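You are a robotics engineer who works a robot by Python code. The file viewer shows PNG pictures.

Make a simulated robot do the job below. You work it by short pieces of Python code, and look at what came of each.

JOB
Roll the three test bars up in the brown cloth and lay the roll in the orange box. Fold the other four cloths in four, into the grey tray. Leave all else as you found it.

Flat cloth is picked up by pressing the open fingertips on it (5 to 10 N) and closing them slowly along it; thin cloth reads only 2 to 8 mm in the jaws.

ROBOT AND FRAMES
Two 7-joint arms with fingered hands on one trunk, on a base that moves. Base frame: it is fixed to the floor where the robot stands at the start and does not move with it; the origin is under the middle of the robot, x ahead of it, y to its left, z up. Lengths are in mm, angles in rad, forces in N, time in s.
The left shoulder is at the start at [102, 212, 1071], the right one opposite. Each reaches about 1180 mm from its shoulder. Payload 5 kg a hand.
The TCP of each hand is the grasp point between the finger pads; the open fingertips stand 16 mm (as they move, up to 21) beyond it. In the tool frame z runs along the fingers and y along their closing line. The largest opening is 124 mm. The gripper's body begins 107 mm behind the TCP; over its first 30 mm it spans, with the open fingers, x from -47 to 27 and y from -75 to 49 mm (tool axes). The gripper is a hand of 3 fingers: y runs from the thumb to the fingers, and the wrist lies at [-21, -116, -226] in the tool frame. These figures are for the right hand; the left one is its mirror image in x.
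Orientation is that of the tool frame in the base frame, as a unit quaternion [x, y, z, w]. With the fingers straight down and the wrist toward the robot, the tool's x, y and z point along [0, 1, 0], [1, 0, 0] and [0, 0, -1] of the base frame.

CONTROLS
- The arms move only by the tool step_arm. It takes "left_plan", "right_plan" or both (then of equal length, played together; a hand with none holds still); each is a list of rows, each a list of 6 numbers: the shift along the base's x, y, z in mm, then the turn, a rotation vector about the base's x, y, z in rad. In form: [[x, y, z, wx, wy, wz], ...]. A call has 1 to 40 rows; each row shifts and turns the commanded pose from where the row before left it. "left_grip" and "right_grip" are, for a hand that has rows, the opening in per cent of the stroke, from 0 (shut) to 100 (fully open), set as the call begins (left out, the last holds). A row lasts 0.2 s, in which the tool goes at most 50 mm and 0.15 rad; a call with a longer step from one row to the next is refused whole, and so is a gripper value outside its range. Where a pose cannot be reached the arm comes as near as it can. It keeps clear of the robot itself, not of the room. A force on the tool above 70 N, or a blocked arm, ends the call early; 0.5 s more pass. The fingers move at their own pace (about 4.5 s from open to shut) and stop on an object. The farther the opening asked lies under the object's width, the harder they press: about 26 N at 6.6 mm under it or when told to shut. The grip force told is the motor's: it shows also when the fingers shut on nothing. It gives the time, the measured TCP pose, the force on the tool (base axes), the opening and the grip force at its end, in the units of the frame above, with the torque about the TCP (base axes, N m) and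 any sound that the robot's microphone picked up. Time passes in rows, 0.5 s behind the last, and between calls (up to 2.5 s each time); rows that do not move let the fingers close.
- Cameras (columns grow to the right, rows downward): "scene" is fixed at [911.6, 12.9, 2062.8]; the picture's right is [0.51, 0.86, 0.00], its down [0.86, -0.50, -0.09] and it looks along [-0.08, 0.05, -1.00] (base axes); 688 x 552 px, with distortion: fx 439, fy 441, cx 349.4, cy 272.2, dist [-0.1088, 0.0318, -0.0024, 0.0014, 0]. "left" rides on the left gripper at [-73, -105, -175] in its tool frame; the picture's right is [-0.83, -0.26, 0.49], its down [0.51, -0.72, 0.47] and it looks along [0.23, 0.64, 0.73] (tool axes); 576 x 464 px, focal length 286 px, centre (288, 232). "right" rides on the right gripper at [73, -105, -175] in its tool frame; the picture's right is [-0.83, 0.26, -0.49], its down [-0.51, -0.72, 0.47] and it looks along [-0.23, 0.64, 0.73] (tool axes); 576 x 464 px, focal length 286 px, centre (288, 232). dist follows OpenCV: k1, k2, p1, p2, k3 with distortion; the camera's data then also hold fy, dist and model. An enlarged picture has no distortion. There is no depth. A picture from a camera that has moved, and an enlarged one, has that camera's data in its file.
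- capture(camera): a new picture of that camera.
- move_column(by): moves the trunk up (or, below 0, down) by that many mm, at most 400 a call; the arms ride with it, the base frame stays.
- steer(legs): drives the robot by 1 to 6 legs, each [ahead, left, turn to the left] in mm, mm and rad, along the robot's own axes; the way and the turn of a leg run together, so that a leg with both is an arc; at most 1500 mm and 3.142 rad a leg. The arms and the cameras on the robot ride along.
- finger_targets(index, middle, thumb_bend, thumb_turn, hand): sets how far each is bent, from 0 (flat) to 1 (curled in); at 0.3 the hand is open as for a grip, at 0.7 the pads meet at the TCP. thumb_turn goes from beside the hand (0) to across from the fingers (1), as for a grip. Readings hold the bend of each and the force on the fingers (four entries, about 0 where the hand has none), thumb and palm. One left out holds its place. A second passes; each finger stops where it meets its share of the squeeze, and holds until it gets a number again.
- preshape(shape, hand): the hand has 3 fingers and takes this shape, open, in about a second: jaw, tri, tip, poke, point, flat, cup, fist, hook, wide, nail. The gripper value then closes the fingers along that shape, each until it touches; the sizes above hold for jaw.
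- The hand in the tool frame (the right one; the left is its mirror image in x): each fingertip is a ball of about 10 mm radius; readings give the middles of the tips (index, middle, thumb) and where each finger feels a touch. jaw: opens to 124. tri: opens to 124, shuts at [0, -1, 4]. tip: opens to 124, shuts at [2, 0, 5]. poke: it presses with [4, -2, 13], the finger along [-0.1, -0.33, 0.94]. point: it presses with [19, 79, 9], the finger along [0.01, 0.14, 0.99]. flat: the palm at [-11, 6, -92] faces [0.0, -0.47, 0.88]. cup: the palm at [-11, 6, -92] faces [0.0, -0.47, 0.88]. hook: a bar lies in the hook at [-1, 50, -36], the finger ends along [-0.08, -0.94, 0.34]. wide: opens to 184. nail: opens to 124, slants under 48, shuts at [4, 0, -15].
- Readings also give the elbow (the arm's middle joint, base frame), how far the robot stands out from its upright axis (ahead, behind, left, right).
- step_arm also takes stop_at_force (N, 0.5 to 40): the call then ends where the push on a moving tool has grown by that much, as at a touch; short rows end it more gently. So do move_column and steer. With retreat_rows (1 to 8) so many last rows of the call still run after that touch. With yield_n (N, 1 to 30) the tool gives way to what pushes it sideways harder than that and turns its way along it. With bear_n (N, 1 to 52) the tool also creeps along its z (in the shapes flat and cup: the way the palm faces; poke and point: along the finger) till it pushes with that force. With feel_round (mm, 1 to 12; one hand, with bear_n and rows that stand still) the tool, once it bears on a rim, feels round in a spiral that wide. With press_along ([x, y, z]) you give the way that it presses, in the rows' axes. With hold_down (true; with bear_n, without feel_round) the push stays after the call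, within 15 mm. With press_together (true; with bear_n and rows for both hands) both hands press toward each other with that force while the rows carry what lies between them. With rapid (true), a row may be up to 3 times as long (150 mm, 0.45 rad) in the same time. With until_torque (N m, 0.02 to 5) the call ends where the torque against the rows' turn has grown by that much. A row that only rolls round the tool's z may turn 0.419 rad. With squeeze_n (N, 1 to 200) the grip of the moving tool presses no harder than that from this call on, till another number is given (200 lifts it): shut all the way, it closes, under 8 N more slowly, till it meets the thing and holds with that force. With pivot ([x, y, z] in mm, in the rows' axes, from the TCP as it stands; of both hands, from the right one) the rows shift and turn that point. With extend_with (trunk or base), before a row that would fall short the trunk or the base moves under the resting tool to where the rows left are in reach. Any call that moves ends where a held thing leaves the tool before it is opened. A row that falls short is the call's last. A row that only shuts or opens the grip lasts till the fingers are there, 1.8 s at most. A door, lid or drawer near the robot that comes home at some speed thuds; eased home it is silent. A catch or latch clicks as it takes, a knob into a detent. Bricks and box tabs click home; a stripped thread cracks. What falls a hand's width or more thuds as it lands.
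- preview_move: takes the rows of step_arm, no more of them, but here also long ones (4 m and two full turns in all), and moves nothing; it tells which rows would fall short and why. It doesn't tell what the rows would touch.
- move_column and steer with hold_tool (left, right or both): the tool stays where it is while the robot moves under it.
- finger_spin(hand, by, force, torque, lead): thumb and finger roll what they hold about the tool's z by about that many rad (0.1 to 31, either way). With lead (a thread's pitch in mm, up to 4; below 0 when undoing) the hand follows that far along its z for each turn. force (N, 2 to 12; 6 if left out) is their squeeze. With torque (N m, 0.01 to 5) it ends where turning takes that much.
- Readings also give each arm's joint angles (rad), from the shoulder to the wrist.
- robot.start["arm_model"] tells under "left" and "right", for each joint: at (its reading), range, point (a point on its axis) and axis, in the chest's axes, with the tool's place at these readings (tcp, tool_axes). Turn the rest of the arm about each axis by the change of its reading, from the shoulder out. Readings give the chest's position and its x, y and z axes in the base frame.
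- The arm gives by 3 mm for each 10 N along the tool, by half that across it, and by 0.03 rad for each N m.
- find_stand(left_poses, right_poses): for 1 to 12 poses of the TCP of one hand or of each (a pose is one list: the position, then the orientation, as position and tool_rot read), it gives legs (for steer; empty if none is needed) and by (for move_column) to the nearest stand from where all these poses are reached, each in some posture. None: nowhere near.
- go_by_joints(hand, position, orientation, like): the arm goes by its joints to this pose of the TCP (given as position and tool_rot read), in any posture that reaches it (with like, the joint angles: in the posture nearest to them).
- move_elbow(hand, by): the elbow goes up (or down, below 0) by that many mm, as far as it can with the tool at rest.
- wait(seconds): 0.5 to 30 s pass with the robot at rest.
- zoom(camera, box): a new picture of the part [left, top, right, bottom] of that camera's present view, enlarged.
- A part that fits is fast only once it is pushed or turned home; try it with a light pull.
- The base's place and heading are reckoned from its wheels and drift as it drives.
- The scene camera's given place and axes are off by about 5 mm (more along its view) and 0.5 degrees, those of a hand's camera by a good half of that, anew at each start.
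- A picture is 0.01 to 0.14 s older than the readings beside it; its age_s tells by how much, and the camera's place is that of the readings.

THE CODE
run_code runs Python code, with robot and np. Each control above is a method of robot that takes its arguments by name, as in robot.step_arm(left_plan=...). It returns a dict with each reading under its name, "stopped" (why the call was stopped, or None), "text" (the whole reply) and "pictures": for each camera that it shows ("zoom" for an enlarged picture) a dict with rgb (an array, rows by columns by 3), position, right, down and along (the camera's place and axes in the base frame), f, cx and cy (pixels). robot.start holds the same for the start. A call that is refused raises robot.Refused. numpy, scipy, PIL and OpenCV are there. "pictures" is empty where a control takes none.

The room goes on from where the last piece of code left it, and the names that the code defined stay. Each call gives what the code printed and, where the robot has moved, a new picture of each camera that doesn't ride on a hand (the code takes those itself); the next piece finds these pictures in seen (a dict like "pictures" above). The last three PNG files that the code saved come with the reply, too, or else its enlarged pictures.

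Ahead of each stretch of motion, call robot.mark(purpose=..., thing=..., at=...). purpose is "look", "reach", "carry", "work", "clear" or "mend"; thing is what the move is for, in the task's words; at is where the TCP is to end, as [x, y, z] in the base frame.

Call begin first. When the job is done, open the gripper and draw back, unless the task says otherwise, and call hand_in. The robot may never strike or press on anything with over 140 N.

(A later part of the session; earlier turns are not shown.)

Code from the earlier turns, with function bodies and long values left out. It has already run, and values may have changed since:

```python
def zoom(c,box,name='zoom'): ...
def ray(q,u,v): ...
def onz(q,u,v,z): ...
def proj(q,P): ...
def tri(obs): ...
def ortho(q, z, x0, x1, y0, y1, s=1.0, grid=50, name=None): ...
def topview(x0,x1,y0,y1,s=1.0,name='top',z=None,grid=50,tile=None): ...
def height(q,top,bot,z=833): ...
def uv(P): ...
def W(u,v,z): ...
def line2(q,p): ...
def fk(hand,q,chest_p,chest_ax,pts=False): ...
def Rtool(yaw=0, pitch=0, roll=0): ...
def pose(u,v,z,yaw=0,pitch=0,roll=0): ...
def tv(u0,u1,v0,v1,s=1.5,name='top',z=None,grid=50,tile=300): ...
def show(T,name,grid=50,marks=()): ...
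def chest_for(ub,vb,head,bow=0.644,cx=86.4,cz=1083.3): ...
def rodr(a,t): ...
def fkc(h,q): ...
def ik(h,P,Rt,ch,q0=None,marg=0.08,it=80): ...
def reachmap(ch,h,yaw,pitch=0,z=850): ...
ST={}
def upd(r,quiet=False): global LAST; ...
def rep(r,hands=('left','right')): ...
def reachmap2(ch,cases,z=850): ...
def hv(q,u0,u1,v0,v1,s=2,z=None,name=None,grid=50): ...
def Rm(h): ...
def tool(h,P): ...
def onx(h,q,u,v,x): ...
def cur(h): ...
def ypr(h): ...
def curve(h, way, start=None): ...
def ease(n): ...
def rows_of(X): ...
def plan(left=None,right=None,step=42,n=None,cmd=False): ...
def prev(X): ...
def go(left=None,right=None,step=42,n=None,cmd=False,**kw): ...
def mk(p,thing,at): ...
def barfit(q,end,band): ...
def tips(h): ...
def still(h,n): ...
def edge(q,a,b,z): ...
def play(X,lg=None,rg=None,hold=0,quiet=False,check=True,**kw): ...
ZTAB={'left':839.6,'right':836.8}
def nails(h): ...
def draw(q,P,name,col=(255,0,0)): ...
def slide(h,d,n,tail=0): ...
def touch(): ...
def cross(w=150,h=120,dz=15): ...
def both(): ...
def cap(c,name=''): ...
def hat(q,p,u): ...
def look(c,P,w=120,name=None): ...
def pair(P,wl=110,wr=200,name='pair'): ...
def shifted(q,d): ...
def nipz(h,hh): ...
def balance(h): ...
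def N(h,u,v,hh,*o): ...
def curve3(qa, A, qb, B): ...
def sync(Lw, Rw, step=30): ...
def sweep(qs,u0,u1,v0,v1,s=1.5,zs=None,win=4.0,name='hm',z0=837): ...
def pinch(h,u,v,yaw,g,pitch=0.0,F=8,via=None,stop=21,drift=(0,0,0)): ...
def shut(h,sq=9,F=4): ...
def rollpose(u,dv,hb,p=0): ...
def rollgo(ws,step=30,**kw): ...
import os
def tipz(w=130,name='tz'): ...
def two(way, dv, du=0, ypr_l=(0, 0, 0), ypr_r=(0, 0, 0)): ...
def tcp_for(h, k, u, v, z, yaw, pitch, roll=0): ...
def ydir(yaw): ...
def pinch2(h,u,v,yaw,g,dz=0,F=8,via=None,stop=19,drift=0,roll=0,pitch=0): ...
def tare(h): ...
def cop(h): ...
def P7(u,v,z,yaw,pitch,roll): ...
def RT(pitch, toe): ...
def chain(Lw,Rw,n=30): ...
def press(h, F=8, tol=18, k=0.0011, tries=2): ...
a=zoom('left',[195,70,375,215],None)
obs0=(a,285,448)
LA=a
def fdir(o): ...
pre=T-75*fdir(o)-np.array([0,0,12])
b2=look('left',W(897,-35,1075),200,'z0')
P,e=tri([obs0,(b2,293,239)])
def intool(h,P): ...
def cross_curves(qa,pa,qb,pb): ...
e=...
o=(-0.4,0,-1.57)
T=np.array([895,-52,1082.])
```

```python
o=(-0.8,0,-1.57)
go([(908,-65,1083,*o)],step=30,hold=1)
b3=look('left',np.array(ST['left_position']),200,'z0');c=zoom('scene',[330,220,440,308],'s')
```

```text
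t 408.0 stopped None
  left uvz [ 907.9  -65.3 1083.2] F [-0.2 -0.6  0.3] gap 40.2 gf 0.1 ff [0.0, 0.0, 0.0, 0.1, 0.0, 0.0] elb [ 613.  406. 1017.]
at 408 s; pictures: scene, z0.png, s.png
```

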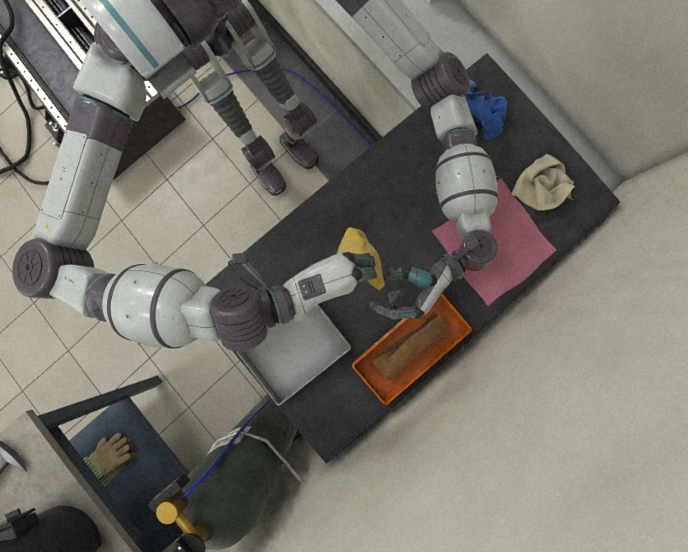

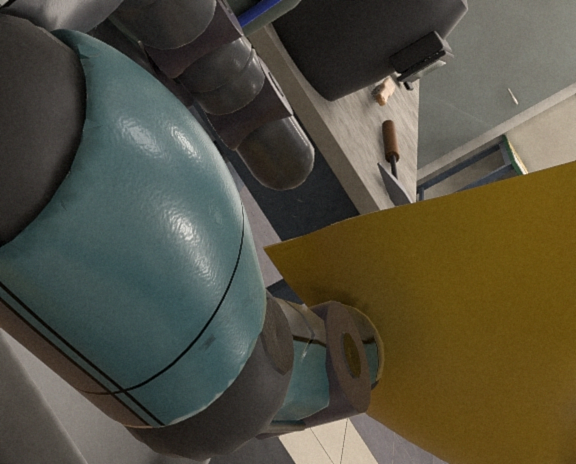

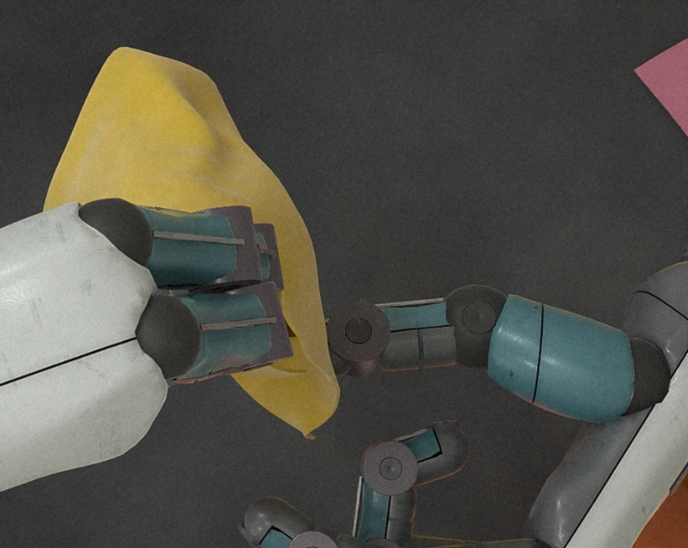

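```python
play({'left':slide('left',list(-19*ydir(-0.8)),7,3)},lg=0,squeeze_n=9)
print(ST['left_fingertips'],LAST.get('left_touch'))
b3=look('left',np.array(ST['left_position']),200,'z0');c=zoom('scene',[330,220,440,308],'s')
```

```text
t 411.0 stopped None
  left uvz [ 894.8  -51.3 1083.5] F [ 0.1 -0.2  0.3] gap 0.0 gf 5.1 ff [0.1, 0.0, 0.0, 0.1, 0.0, 0.0] elb [ 604.  424. 1010.]
[[-3.3, 12.9, 5.5], [13.2, -3.9, -56.2], [0.3, -8.0, 5.3]] None
at 411 s; pictures: scene, z0.png, s.png
```

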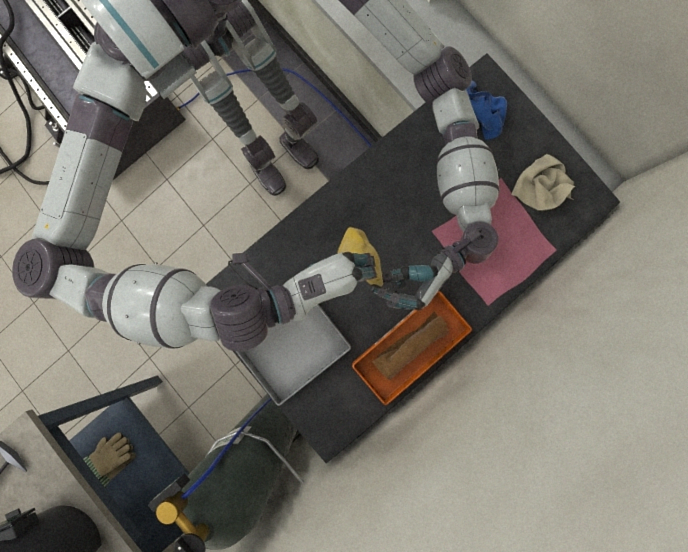

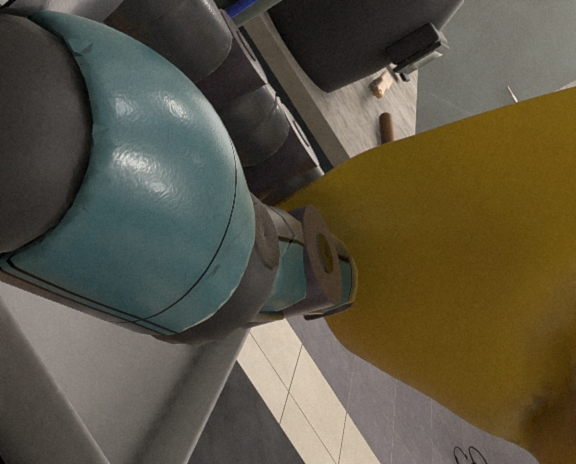

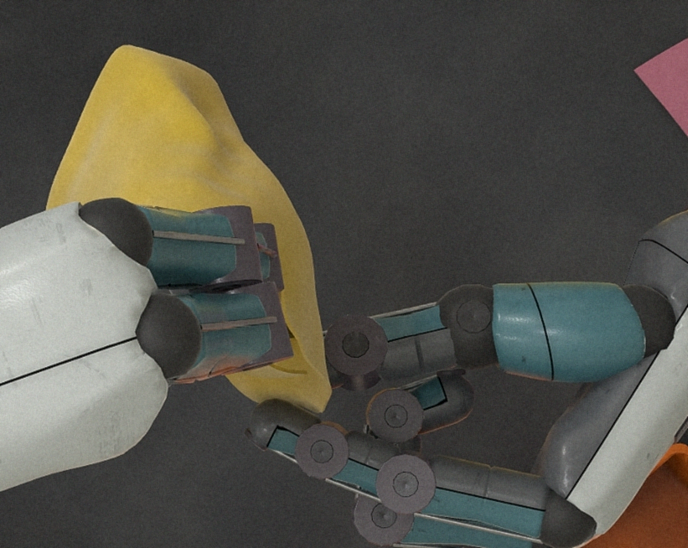

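```python
go([(915,-5,1105,-0.6,0,-1.45)],step=30,hold=1)
b3=look('left',np.array(ST['left_position']),280,'z0');c=zoom('scene',[330,220,440,308],'s');print(ST['left_fingertips'])
```

```text
t 412.2 stopped None
  left uvz [ 915.1   -4.9 1105.2] F [ 0.1 -0.4  0.3] gap 0.0 gf 9.2 ff [0.0, 0.0, 0.0, 0.0, 0.1, 0.0] elb [ 588.  494. 1034.]
[[-3.3, 12.9, 5.5], [12.0, -4.2, -69.5], [0.3, -8.0, 5.3]]
at 413 s; pictures: scene, z0.png, s.png
```

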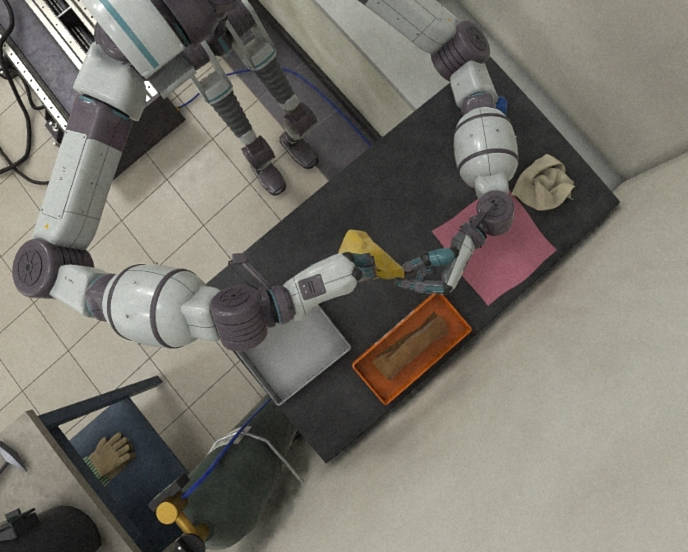

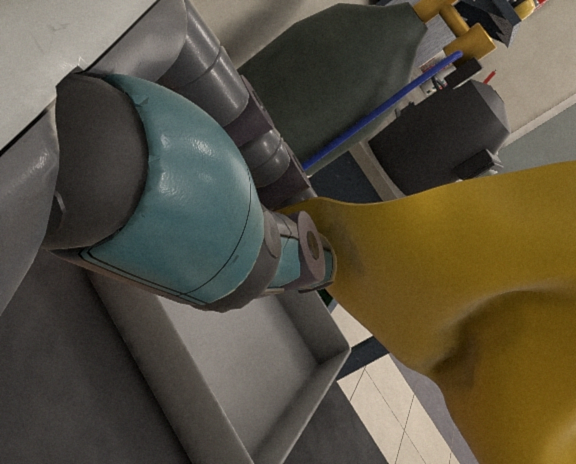

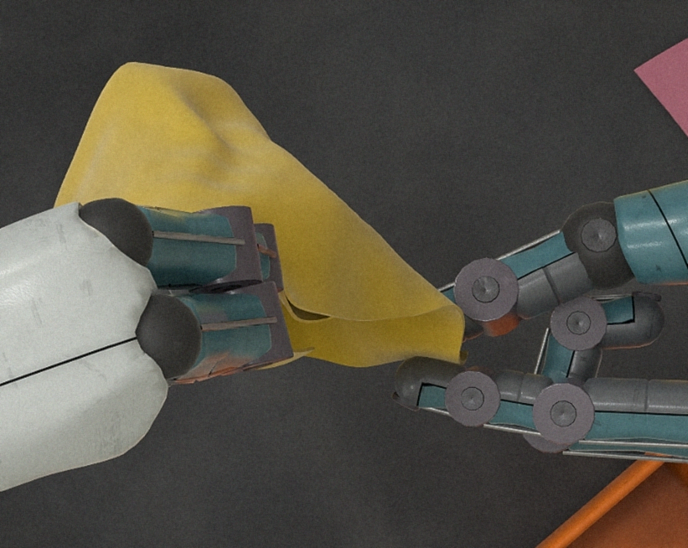

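```python
mk('mend','yellow cloth, let it fall open',(860,20,1175))
play(sync([(890,35,1140,-0.3,0.2,-0.85),(860,25,1175,0,0.4,-0.25)],[(862,-72,1160,1.15,0.65,0),(860,-62,1085,1.1,0.65,0)],step=36))
Lf,Rf=both()
go(right=[(855,-70,1085,1.05,0.65,0),(835,-140,1075,0.5,0.5,0.6)],rg=50,n=9,hold=3)
Lf,Rf=both();os.rename('both.png','both2.png');c=zoom('scene',[320,190,440,286],'s')
```

```text
t 416.8 stopped None
  left uvz [ 859.6   24.8 1175.2] F [-0.1 -0.7 -0.4] gap 0.0 gf 8.6 ff [0.0, 0.0, 0.0, 0.0, 0.0, 0.0] elb [ 631.  533. 1233.]
  right uvz [ 860.   -61.5 1085.2] F [ 0.8 -1.5  0.6] gap 7.8 gf 8.9 ff [0.1, 0.0, 0.0, 0.1, 0.1, 0.0] elb [ 431. -554. 1175.]
t 420.1 stopped None
  right uvz [ 835.6 -140.9 1075.2] F [ 0.6 -1.8  0.8] gap 49.4 gf 0.0 ff [0.0, 0.1, 0.0, 0.1, 0.1, 0.0] elb [ 364. -585. 1204.]
at 421 s; pictures: scene, both2.png, s.png
```

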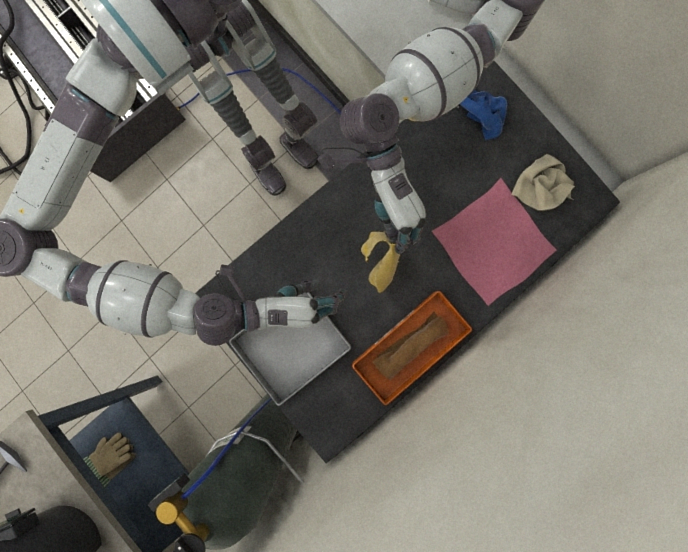

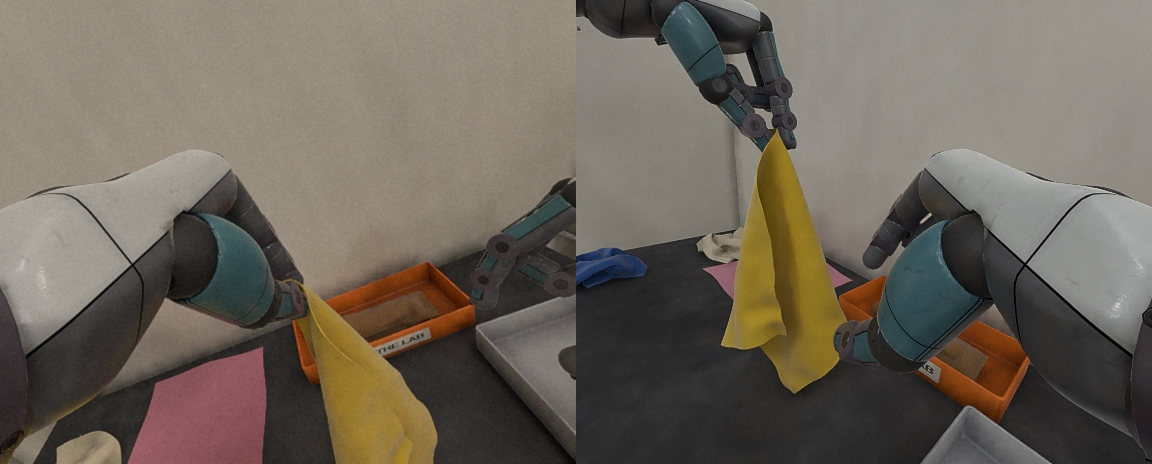

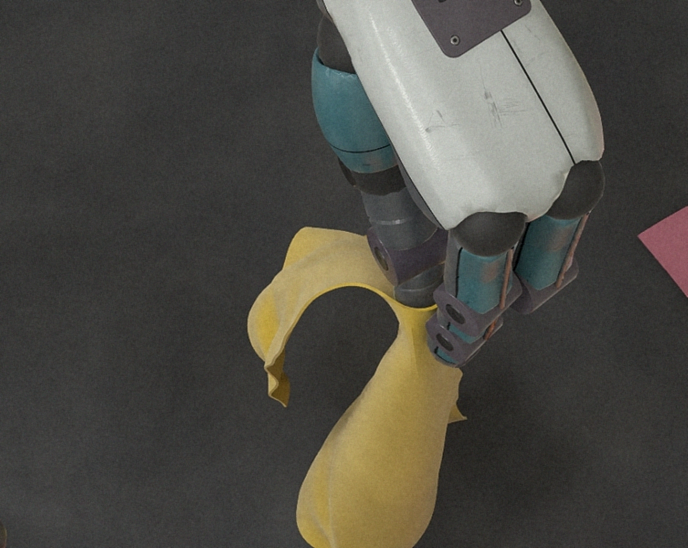

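```python
b=zoom('right',[60,110,420,400],'b');c=zoom('scene',[345,220,445,300],'s');a=zoom('left',[250,260,500,464],'a')
```

```text
at 425 s; pictures: b.png, s.png, a.png
```

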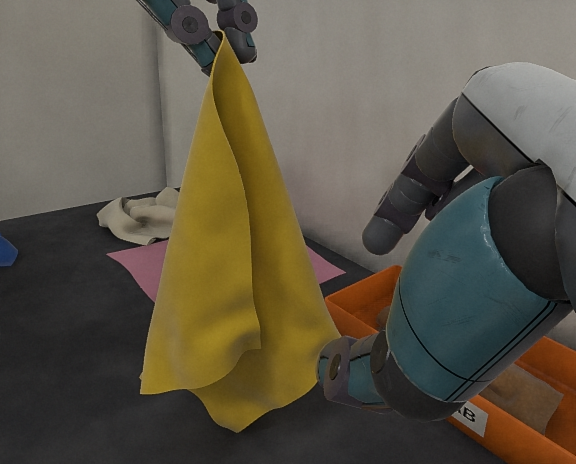

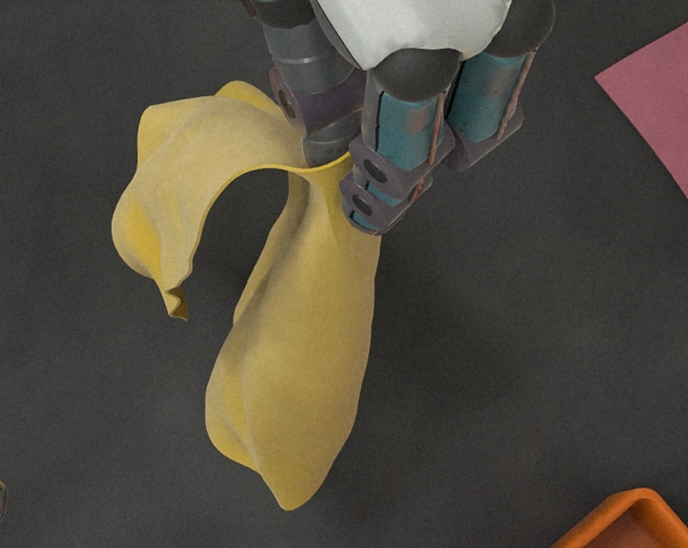

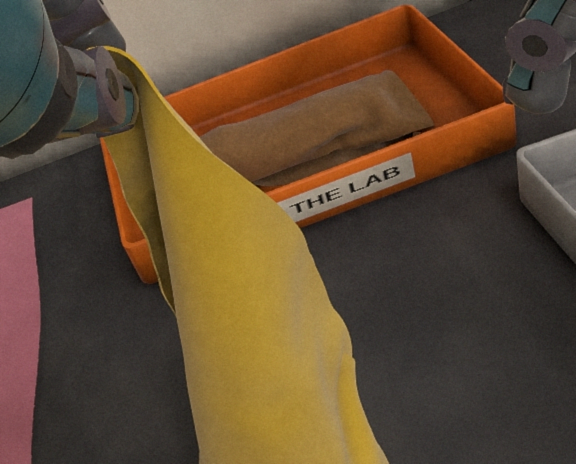

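```python
TL=np.array(ST['left_position'])
cs=shifted(c,(9,6,0))
for nm,o_ in dict(near=[(b,260,348),(cs,186,319)],near2=[(b,141,393),(cs,148,107)],near3=[(b,141,393),(cs,232,81)],top=[(b,222,31),(cs,325,172)]).items():
    P,e=tri(o_);print(nm,uv(P).round(),e,'dist',np.linalg.norm(P-TL).round())
print(uv(TL))
for px in[(260,348),(141,393),(237,431),(340,340)]:
    o0,d0=ray(b,*px);print(px,[ (uv(o0+d0*t).round(), int(np.linalg.norm(o0+d0*t-TL))) for t in(300,350,400,450)])
b1=zoom('right',[130,300,260,404],'b1');print(b1['age_s'] if 'age_s' in b1 else '')
```

```text
near [857. -19. 959.] [0.6, 0.6] dist 220.0
near2 [785.  26. 930.] [1.2, 1.2] dist 256.0
near3 [796.  62. 898.] [2.0, 2.0] dist 287.0
top [ 858.   19. 1181.] [2.5, 2.5] dist 9.0
[ 859.45    24.602 1175.   ]
(260, 348) [(array([ 826.,  -65., 1003.]), 197), (array([848., -33., 972.]), 211), (array([870.,  -0., 941.]), 235), (array([892.,  33., 910.]), 267)]
(141, 393) [(array([764., -44., 993.]), 217), (array([775.,  -8., 960.]), 233), (array([787.,  28., 927.]), 258), (array([798.,  64., 895.]), 289)]
(237, 431) [(array([799., -83., 971.]), 238), (array([817., -53., 934.]), 256), (array([834., -23., 898.]), 282), (array([851.,   6., 862.]), 314)]
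(340, 340) [(array([ 865.,  -94., 1006.]), 206), (array([894., -67., 976.]), 221), (array([922., -39., 945.]), 246), (array([951., -11., 915.]), 278)]
0.033
at 427 s; pictures: b1.png
```

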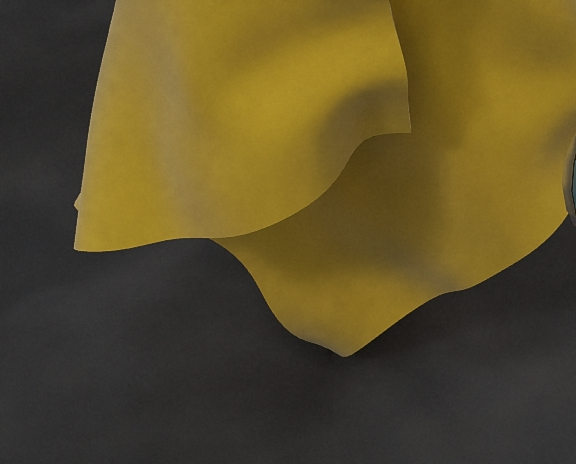

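```python
b0=zoom('right',[130,280,260,384],None)
o=(0.7,0,1.5);T=np.array([848,-11,972.]);pre=T-75*fdir(o)-12*ydir(0.7)
mk('mend','yellow cloth, take the neighbouring corner',T)
go(right=[(860,-130,1020,0.6,0.25,1.05),(*pre,*o)],step=36,rg=34,hold=1)
cap('right','r');b=look('right',W(857,-19,959),220,'b');c=zoom('scene',[345,220,445,300],'s')
```

```text
t 433.1 stopped None
  right uvz [886.5 -76.  977. ] F [ 0.  -1.6  1.4] gap 33.2 gf 0.1 ff [0.1, 0.1, 0.1, 0.1, 0.0, 0.0] elb [ 514. -420. 1018.]
at 434 s; pictures: scene, r.png, b.png, s.png
```

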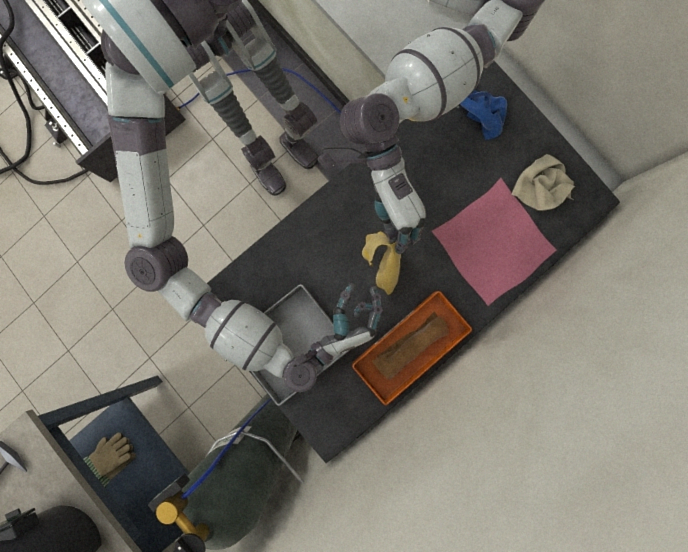

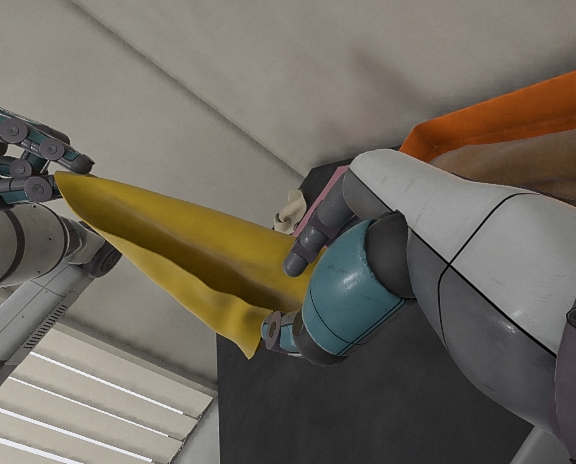

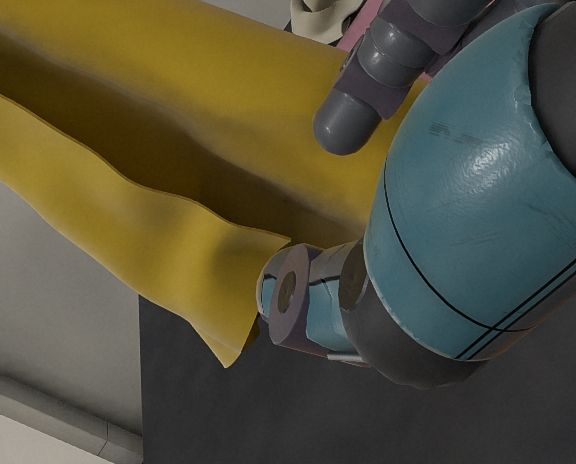

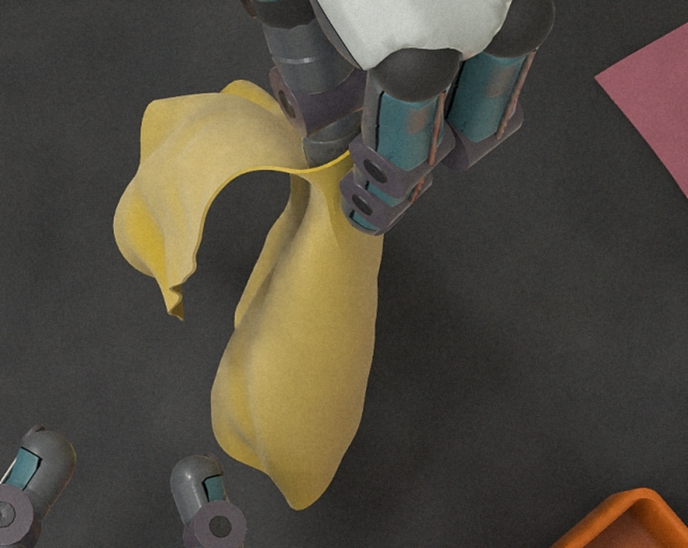

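```python
P,e=tri([(b1,411,131),(b,291,238)]);print(uv(P).round(1),e,intool('right',P))
P2,e=tri([(shifted(c,(9,6,0)),183,319),(b,291,238)]);print(uv(P2).round(1),e,intool('right',P2))
C=(uv(P)+uv(P2))/2
o=(0.68,0,1.5);T=C+9*fdir(o)+np.array([0,0,13])-5*ydir(0.68);print(T)
go(right=[(*(T-35*fdir(o)-2*ydir(0.68)),*o),(*T,*o)],step=22,rg=27,hold=1)
b=look('right',np.array(ST['right_position']),200,'b');c=zoom('scene',[345,220,445,300],'s')
```

```text
[856.5 -20.9 957.9] [0.0, 0.0] [-14.7  12.7  62.6]
[855.8 -19.1 957.1] [0.2, 0.2] [-15.4  13.4  64.4]
[846.648 -16.189 969.858]
t 438.4 stopped None
  right uvz [846.8 -16.3 970.2] F [ 0.1 -1.6  1.5] gap 27.0 gf 0.1 ff [0.0, 0.0, 0.0, 0.0, 0.1, 0.0] elb [ 488. -430. 1001.]
at 439 s; pictures: scene, b.png, s.png
```

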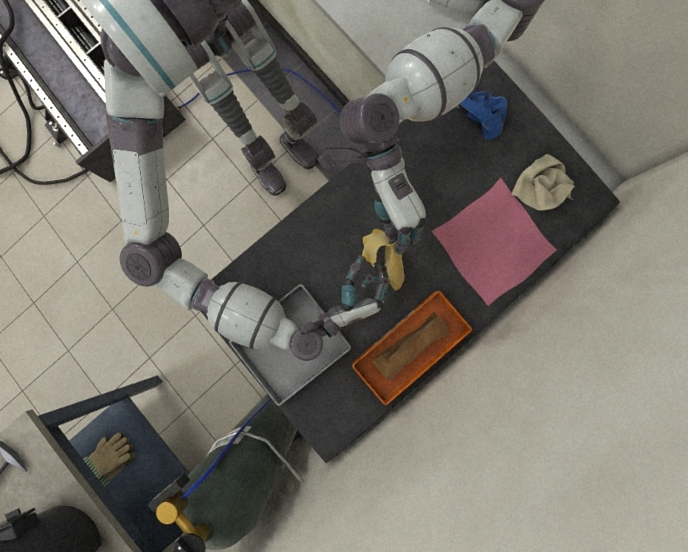

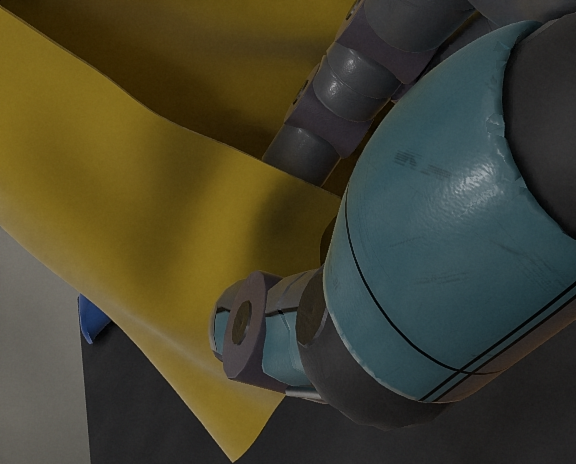

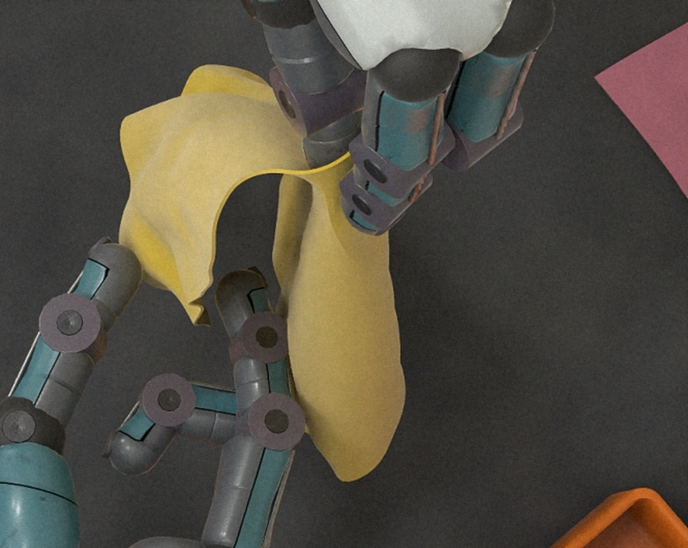

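```python
play({'right':slide('right',list(6*ydir(0.68)),5,5)},rg=0,squeeze_n=9)
print(ST['right_fingertips'])
b=look('right',np.array(ST['right_position']),200,'b');c=zoom('scene',[345,220,445,300],'s')
```

```text
t 444.5 stopped None
  right uvz [851.5 -12.3 970.1] F [ 0.1 -1.6  1.5] gap 0.0 gf 9.0 ff [0.0, 0.0, 0.1, 0.0, 0.1, 0.0] elb [ 493. -424. 1000.]
[[4.0, 5.8, 5.3], [-12.4, -5.0, -69.3], [0.5, -10.5, 5.2]]
at 445 s; pictures: scene, b.png, s.png
```

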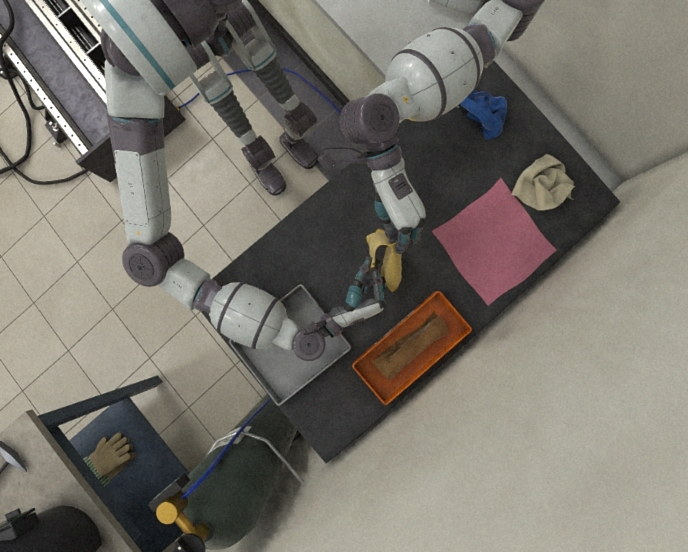

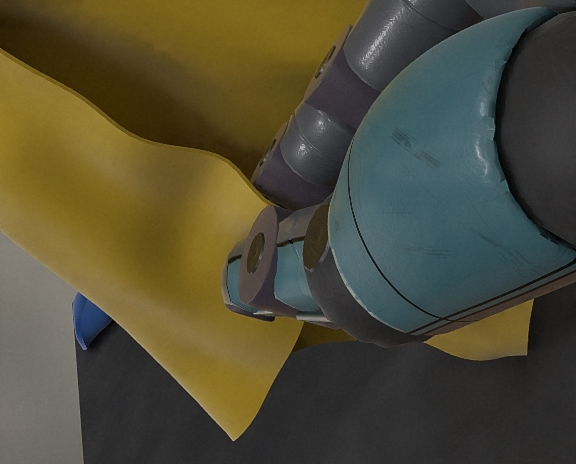

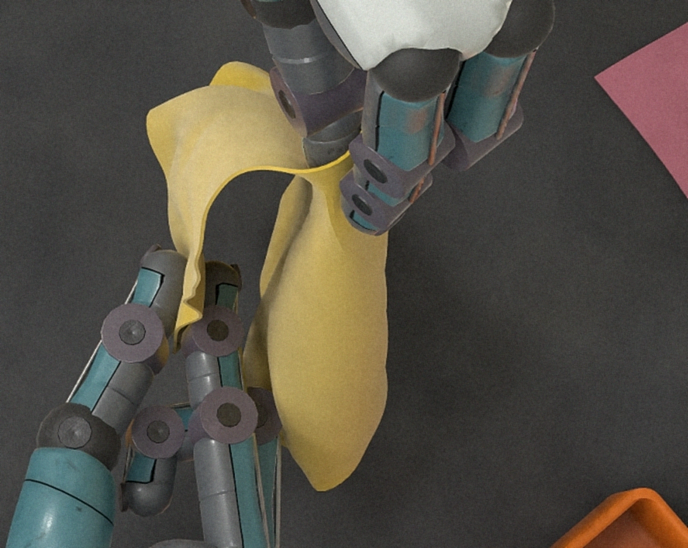

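```python
mk('mend','yellow cloth, spread it',(850,106,1135))
Lw=[];Rw=[]
for ang,zc,ro,yw in[(0.6,1098,1.15,0.45),(1.1,1122,0.7,0.2),(1.57,1135,0.3,0)]:
    dv=106*np.sin(ang);dz=106*np.cos(ang);f=ang/1.57
    Lw.append((856-6*f,dv,zc+dz+1.4,0,0.4-0.1*f,-0.25-0.05*f));Rw.append((851,-dv,zc-dz-1.4,yw,0.3*f,ro))
play(sync(Lw,Rw,step=36),hold=2)
Lf,Rf=both();c=zoom('scene',[300,190,460,318],'s')
```

```text
t 449.1 stopped None
  left uvz [ 850.   106.  1136.6] F [ 0.1 -0.4 -0.3] gap 0.0 gf 8.8 ff [0.0, 0.0, 0.1, 0.0, 0.1, 0.0] elb [ 571.  614. 1213.]
  right uvz [ 850.5 -107.1 1133.9] F [ 0.3 -1.2  0.1] gap 0.0 gf 9.3 ff [0.1, 0.1, 0.0, 0.0, 0.0, 0.0] elb [ 439. -552. 1193.]
at 450 s; pictures: scene, both.png, s.png
```

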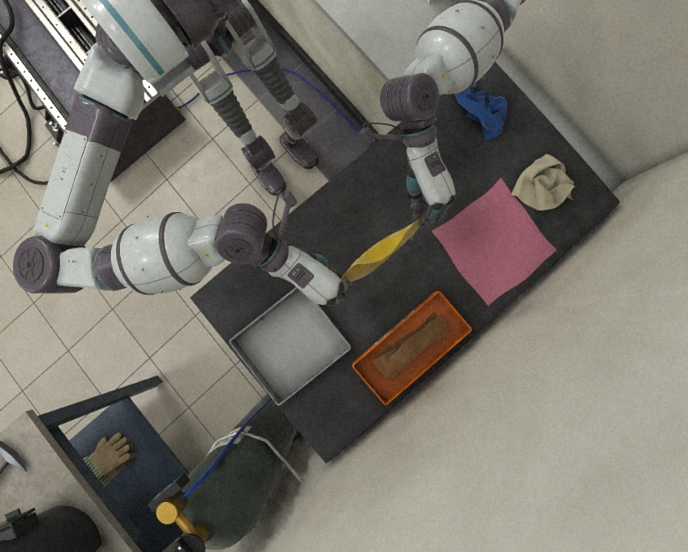

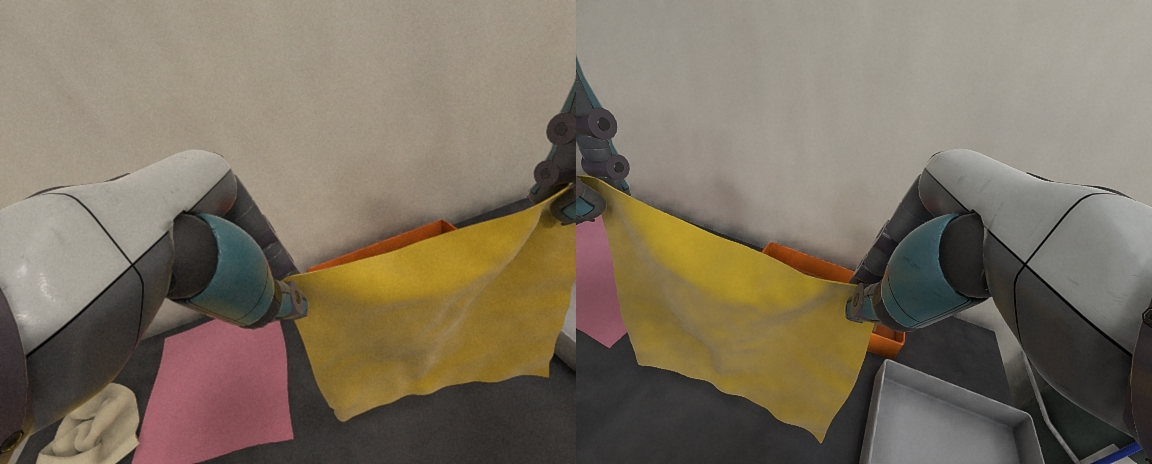

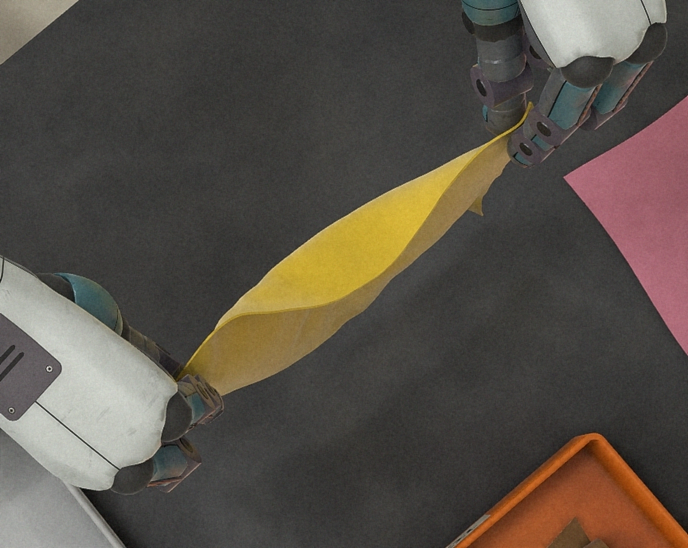

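```python
def stereo(pl,pr,L=None,R=None,d=(1,3.5,-2.8)):
    P,e=tri([(shifted(L or Lf,d),*pl),(R or Rf,*pr)]);return uv(P).round(1),e
print(stereo((343,423),(62,365)),stereo((549,377),(246,443)))
cs=shifted(c,(9,4,0))
pts=[(529,103),(522,122),(480,150),(445,190),(410,245),(375,283),(330,303),(280,310),(240,315),(215,332),(185,368),(175,380)]
Pp=np.array([uv(onz(cs,*p,1133)) for p in pts]);print(Pp.round(),np.linalg.norm(np.diff(Pp,axis=0),axis=1).sum(),np.linalg.norm(Pp[0]-Pp[-1]))
```

```text
(array([854.7, 111.6, 889.3]), [1.8, 1.8]) (array([ 834.6, -128.1,  890.9]), [6.2, 6.2])
[[ 850.  120. 1133.]
 [ 855.  111. 1133.]
 [ 852.   85. 1133.]
 [ 856.   58. 1133.]
 [ 866.   26. 1133.]
 [ 869.    0. 1133.]
 [ 862.  -23. 1133.]
 [ 848.  -45. 1133.]
 [ 837.  -62. 1133.]
 [ 836.  -77. 1133.]
 [ 840. -100. 1133.]
 [ 841. -107. 1133.]] 239.2015128503941 227.1996901611913
at 450 s; pictures: none, as the robot has not moved
```

```python
mk('work','fold the yellow cloth in half',(750,60,1135))
r=upd(robot.steer(legs=[[-100,-45,0]]));print(r['robot x, y, heading'],ypr('left'),ypr('right'))
def two2(way,dv,rl=0.3,du=0,dz=0):
    L=[(w[0]+du/2,w[1]+dv/2,ZTAB['left']+w[2]+dz/2,0,w[3],-rl) for w in way]
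    R=[(w[0]-du/2,w[1]-dv/2,ZTAB['right']+w[2]-dz/2,0,w[3],rl) for w in way]
    return L,R
L,R=two2([(738,0,266,0.2)],221)
play(sync(L,R,step=20),hold=3)
Lf,Rf=both();c=zoom('scene',[290,170,450,298],'s')
```

```text
t 452.0 stopped None
  left uvz [ 749.9   60.6 1136. ] F [ 0.5 -0.4 -0.7] gap 0.0 gf 8.8 ff [0.0, 0.0, 0.0, 0.1, 0.1, 0.0] elb [ 470.  567. 1213.]
  right uvz [ 750.5 -152.2 1132.7] F [ 0.1 -1.5  0. ] gap 0.0 gf 9.4 ff [0.0, 0.0, 0.1, 0.0, 0.0, 0.0] elb [ 339. -597. 1193.]
[43.4, 43.6, 0.173] [-0.003  0.299 -0.298] [-0.   0.3  0.3]
t 453.9 stopped None
  left uvz [ 737.5  109.8 1105.8] F [-0.  -0.7 -0.3] gap 0.0 gf 9.0 ff [0.0, 0.1, 0.1, 0.0, 0.1, 0.1] elb [ 430.  606. 1209.]
  right uvz [ 737.3 -111.2 1103.2] F [-0.  -1.3  0.3] gap 0.0 gf 9.1 ff [0.0, 0.0, 0.0, 0.0, 0.0, 0.0] elb [ 373. -574. 1177.]
at 455 s; pictures: scene, both.png, s.png
```

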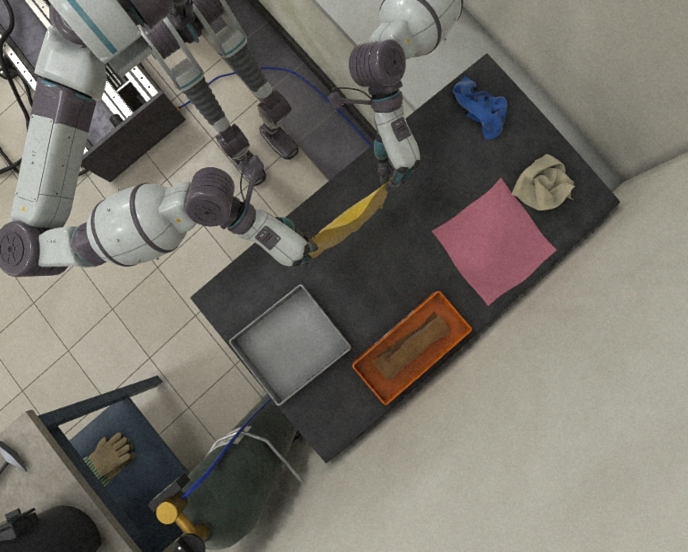

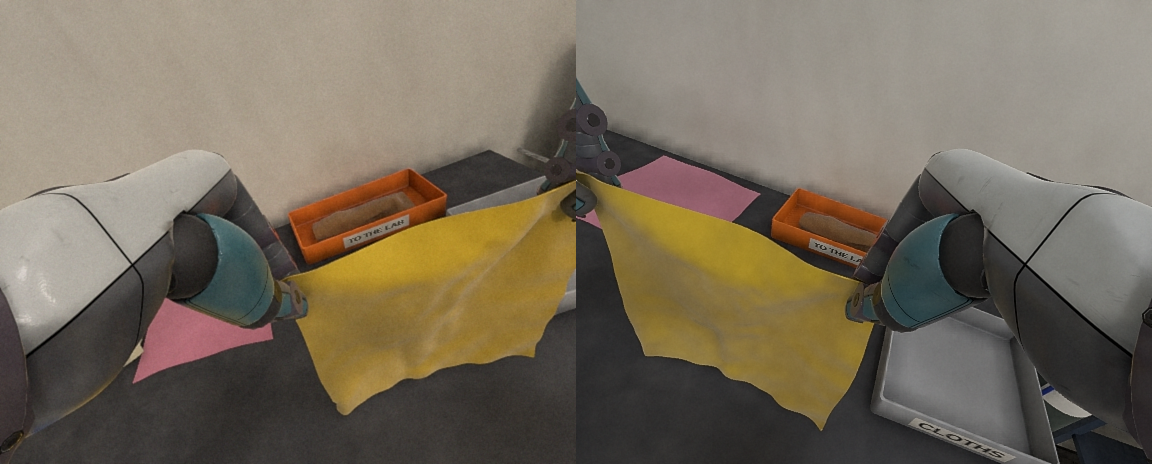

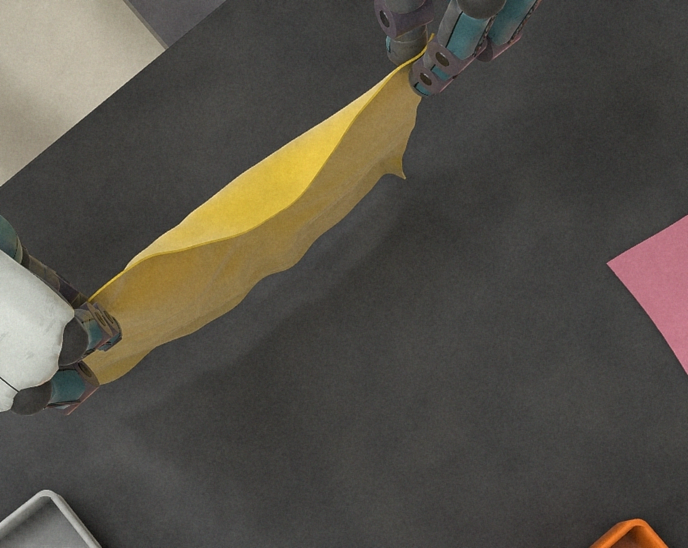

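```python
mk('work','fold the yellow cloth in half',(775,113,880))
L,R=two2([(755,0,246,0.18),(778,0,228,0.15),(828,0,182,0.08),(868,0,143,0.03),(884,0,128,0.03)],226)
play(sync(L,R,step=22))
Lf,Rf=both();os.rename('both.png','both0.png');tv(660,1000,-180,180,2,'top0',z=841,grid=25)
```

```text
t 457.9 stopped None
  left uvz [883.4 112.6 967.8] F [ 0.2 -1.  -0.1] gap 0.0 gf 9.2 ff [0.0, 0.0, 0.0, 0.0, 0.0, 0.0] elb [ 481.  542. 1161.]
  right uvz [ 883.5 -112.7  965.4] F [ 0.1 -0.9  0.3] gap 0.0 gf 9.1 ff [0.1, 0.0, 0.1, 0.0, 0.1, 0.0] elb [ 442. -504. 1129.]
at 460 s; pictures: scene, both0.png, top0.png
```

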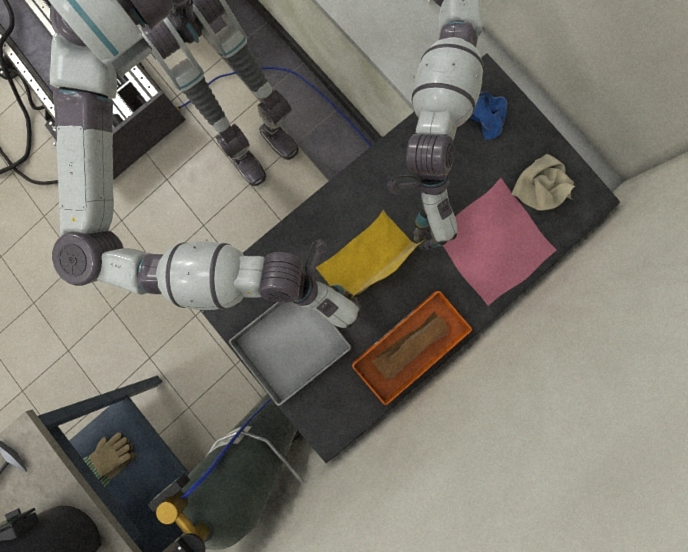

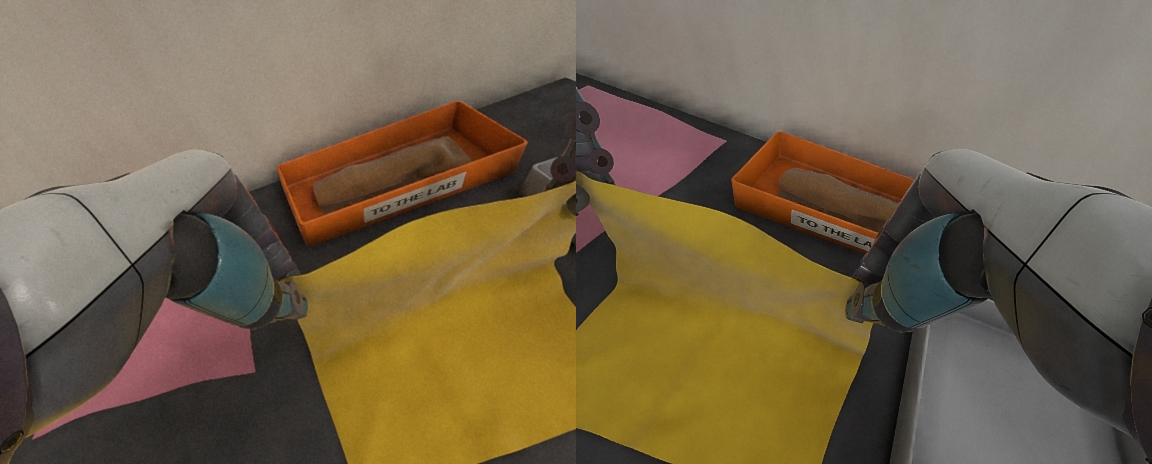

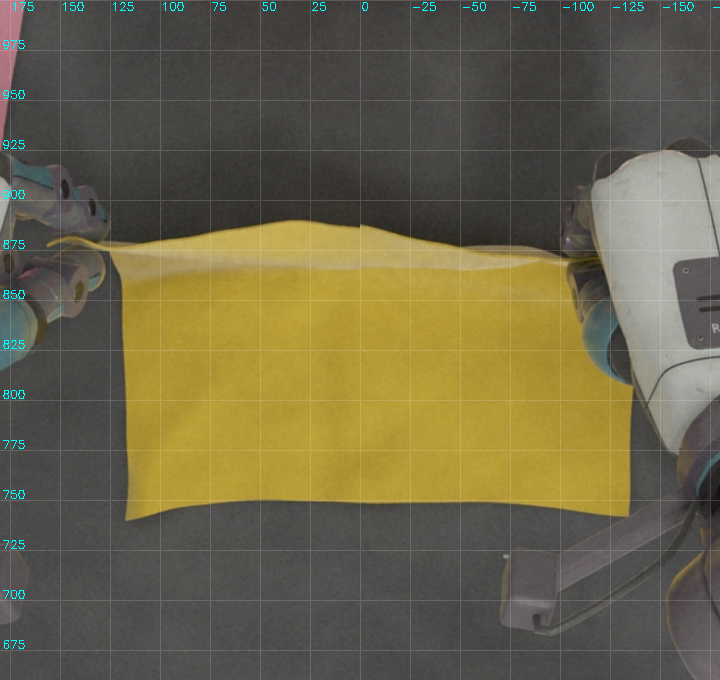

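```python
print('pink corner by left cam',uv(onz(Lf,254,373,ZTAB['left']+1)).round(1))
L,R=two2([(862,0,122,0.1),(822,-1,102,0.22),(790,-1,68,0.36),(777,-2,44,0.45)],226)
play(sync(L,R,step=20))
Lf,Rf=both();tv(660,1000,-180,180,2,'top',z=841,grid=25)
```

```text
pink corner by left cam [878.2 181.7 840.6]
t 464.5 stopped None
  left uvz [776.6 111.1 883.8] F [-0.1 -0.6 -0.2] gap 0.0 gf 8.9 ff [0.0, 0.0, 0.0, 0.0, 0.0, 0.0] elb [ 386.  592. 1069.]
  right uvz [ 776.9 -114.7  880.2] F [ 0.5 -1.2  0.1] gap 0.0 gf 9.1 ff [0.0, 0.1, 0.0, 0.0, 0.1, 0.1] elb [ 319. -558. 1050.]
at 466 s; pictures: scene, both.png, top.png
```

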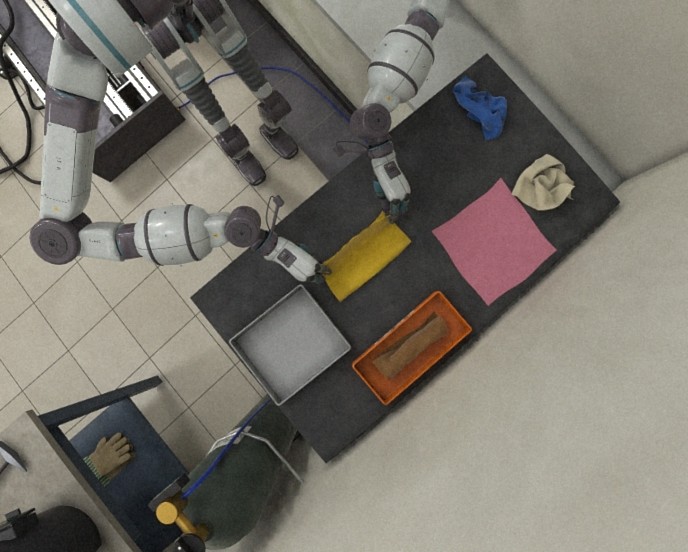

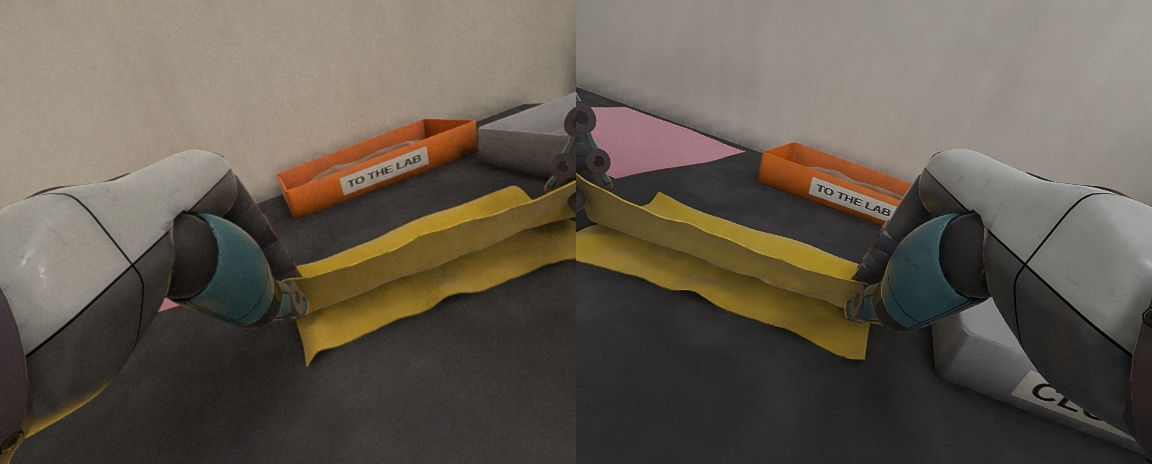

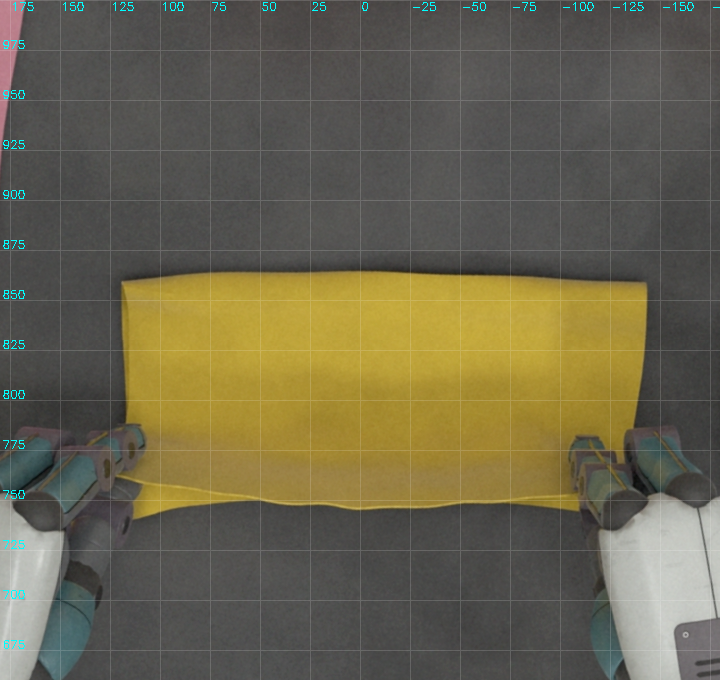

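```python
L,R=two2([(767,-2,31,0.5)],226)
play(sync(L,R,step=12),quiet=True)
mk('clear','yellow cloth',(722,130,890))
play({'left':slide('left',[-3,0,0],2,1),'right':slide('right',[-3,0,0],2,1)},lg=20,rg=20,quiet=True)
L,R=two2([(745,-2,32,0.5)],236);L2,R2=two2([(722,-2,50,0.42)],262)
play(sync(L+L2,R+R2,step=16))
Lf,Rf=both();tv(660,1000,-180,180,2,'top',z=841,grid=25)
```

```text
t 472.7 stopped None
  left uvz [721.5 129.1 889.5] F [ 0.5 -0.7 -0.5] gap 20.5 gf 0.0 ff [0.0, 0.1, 0.0, 0.0, 0.1, 0.0] elb [ 353.  620. 1079.]
  right uvz [ 722.2 -132.2  886.7] F [ 0.8 -1.4  0.3] gap 22.1 gf 0.0 ff [0.0, 0.0, 0.0, 0.1, 0.1, 0.1] elb [ 284. -584. 1071.]
at 473 s; pictures: scene, both.png, top.png
```

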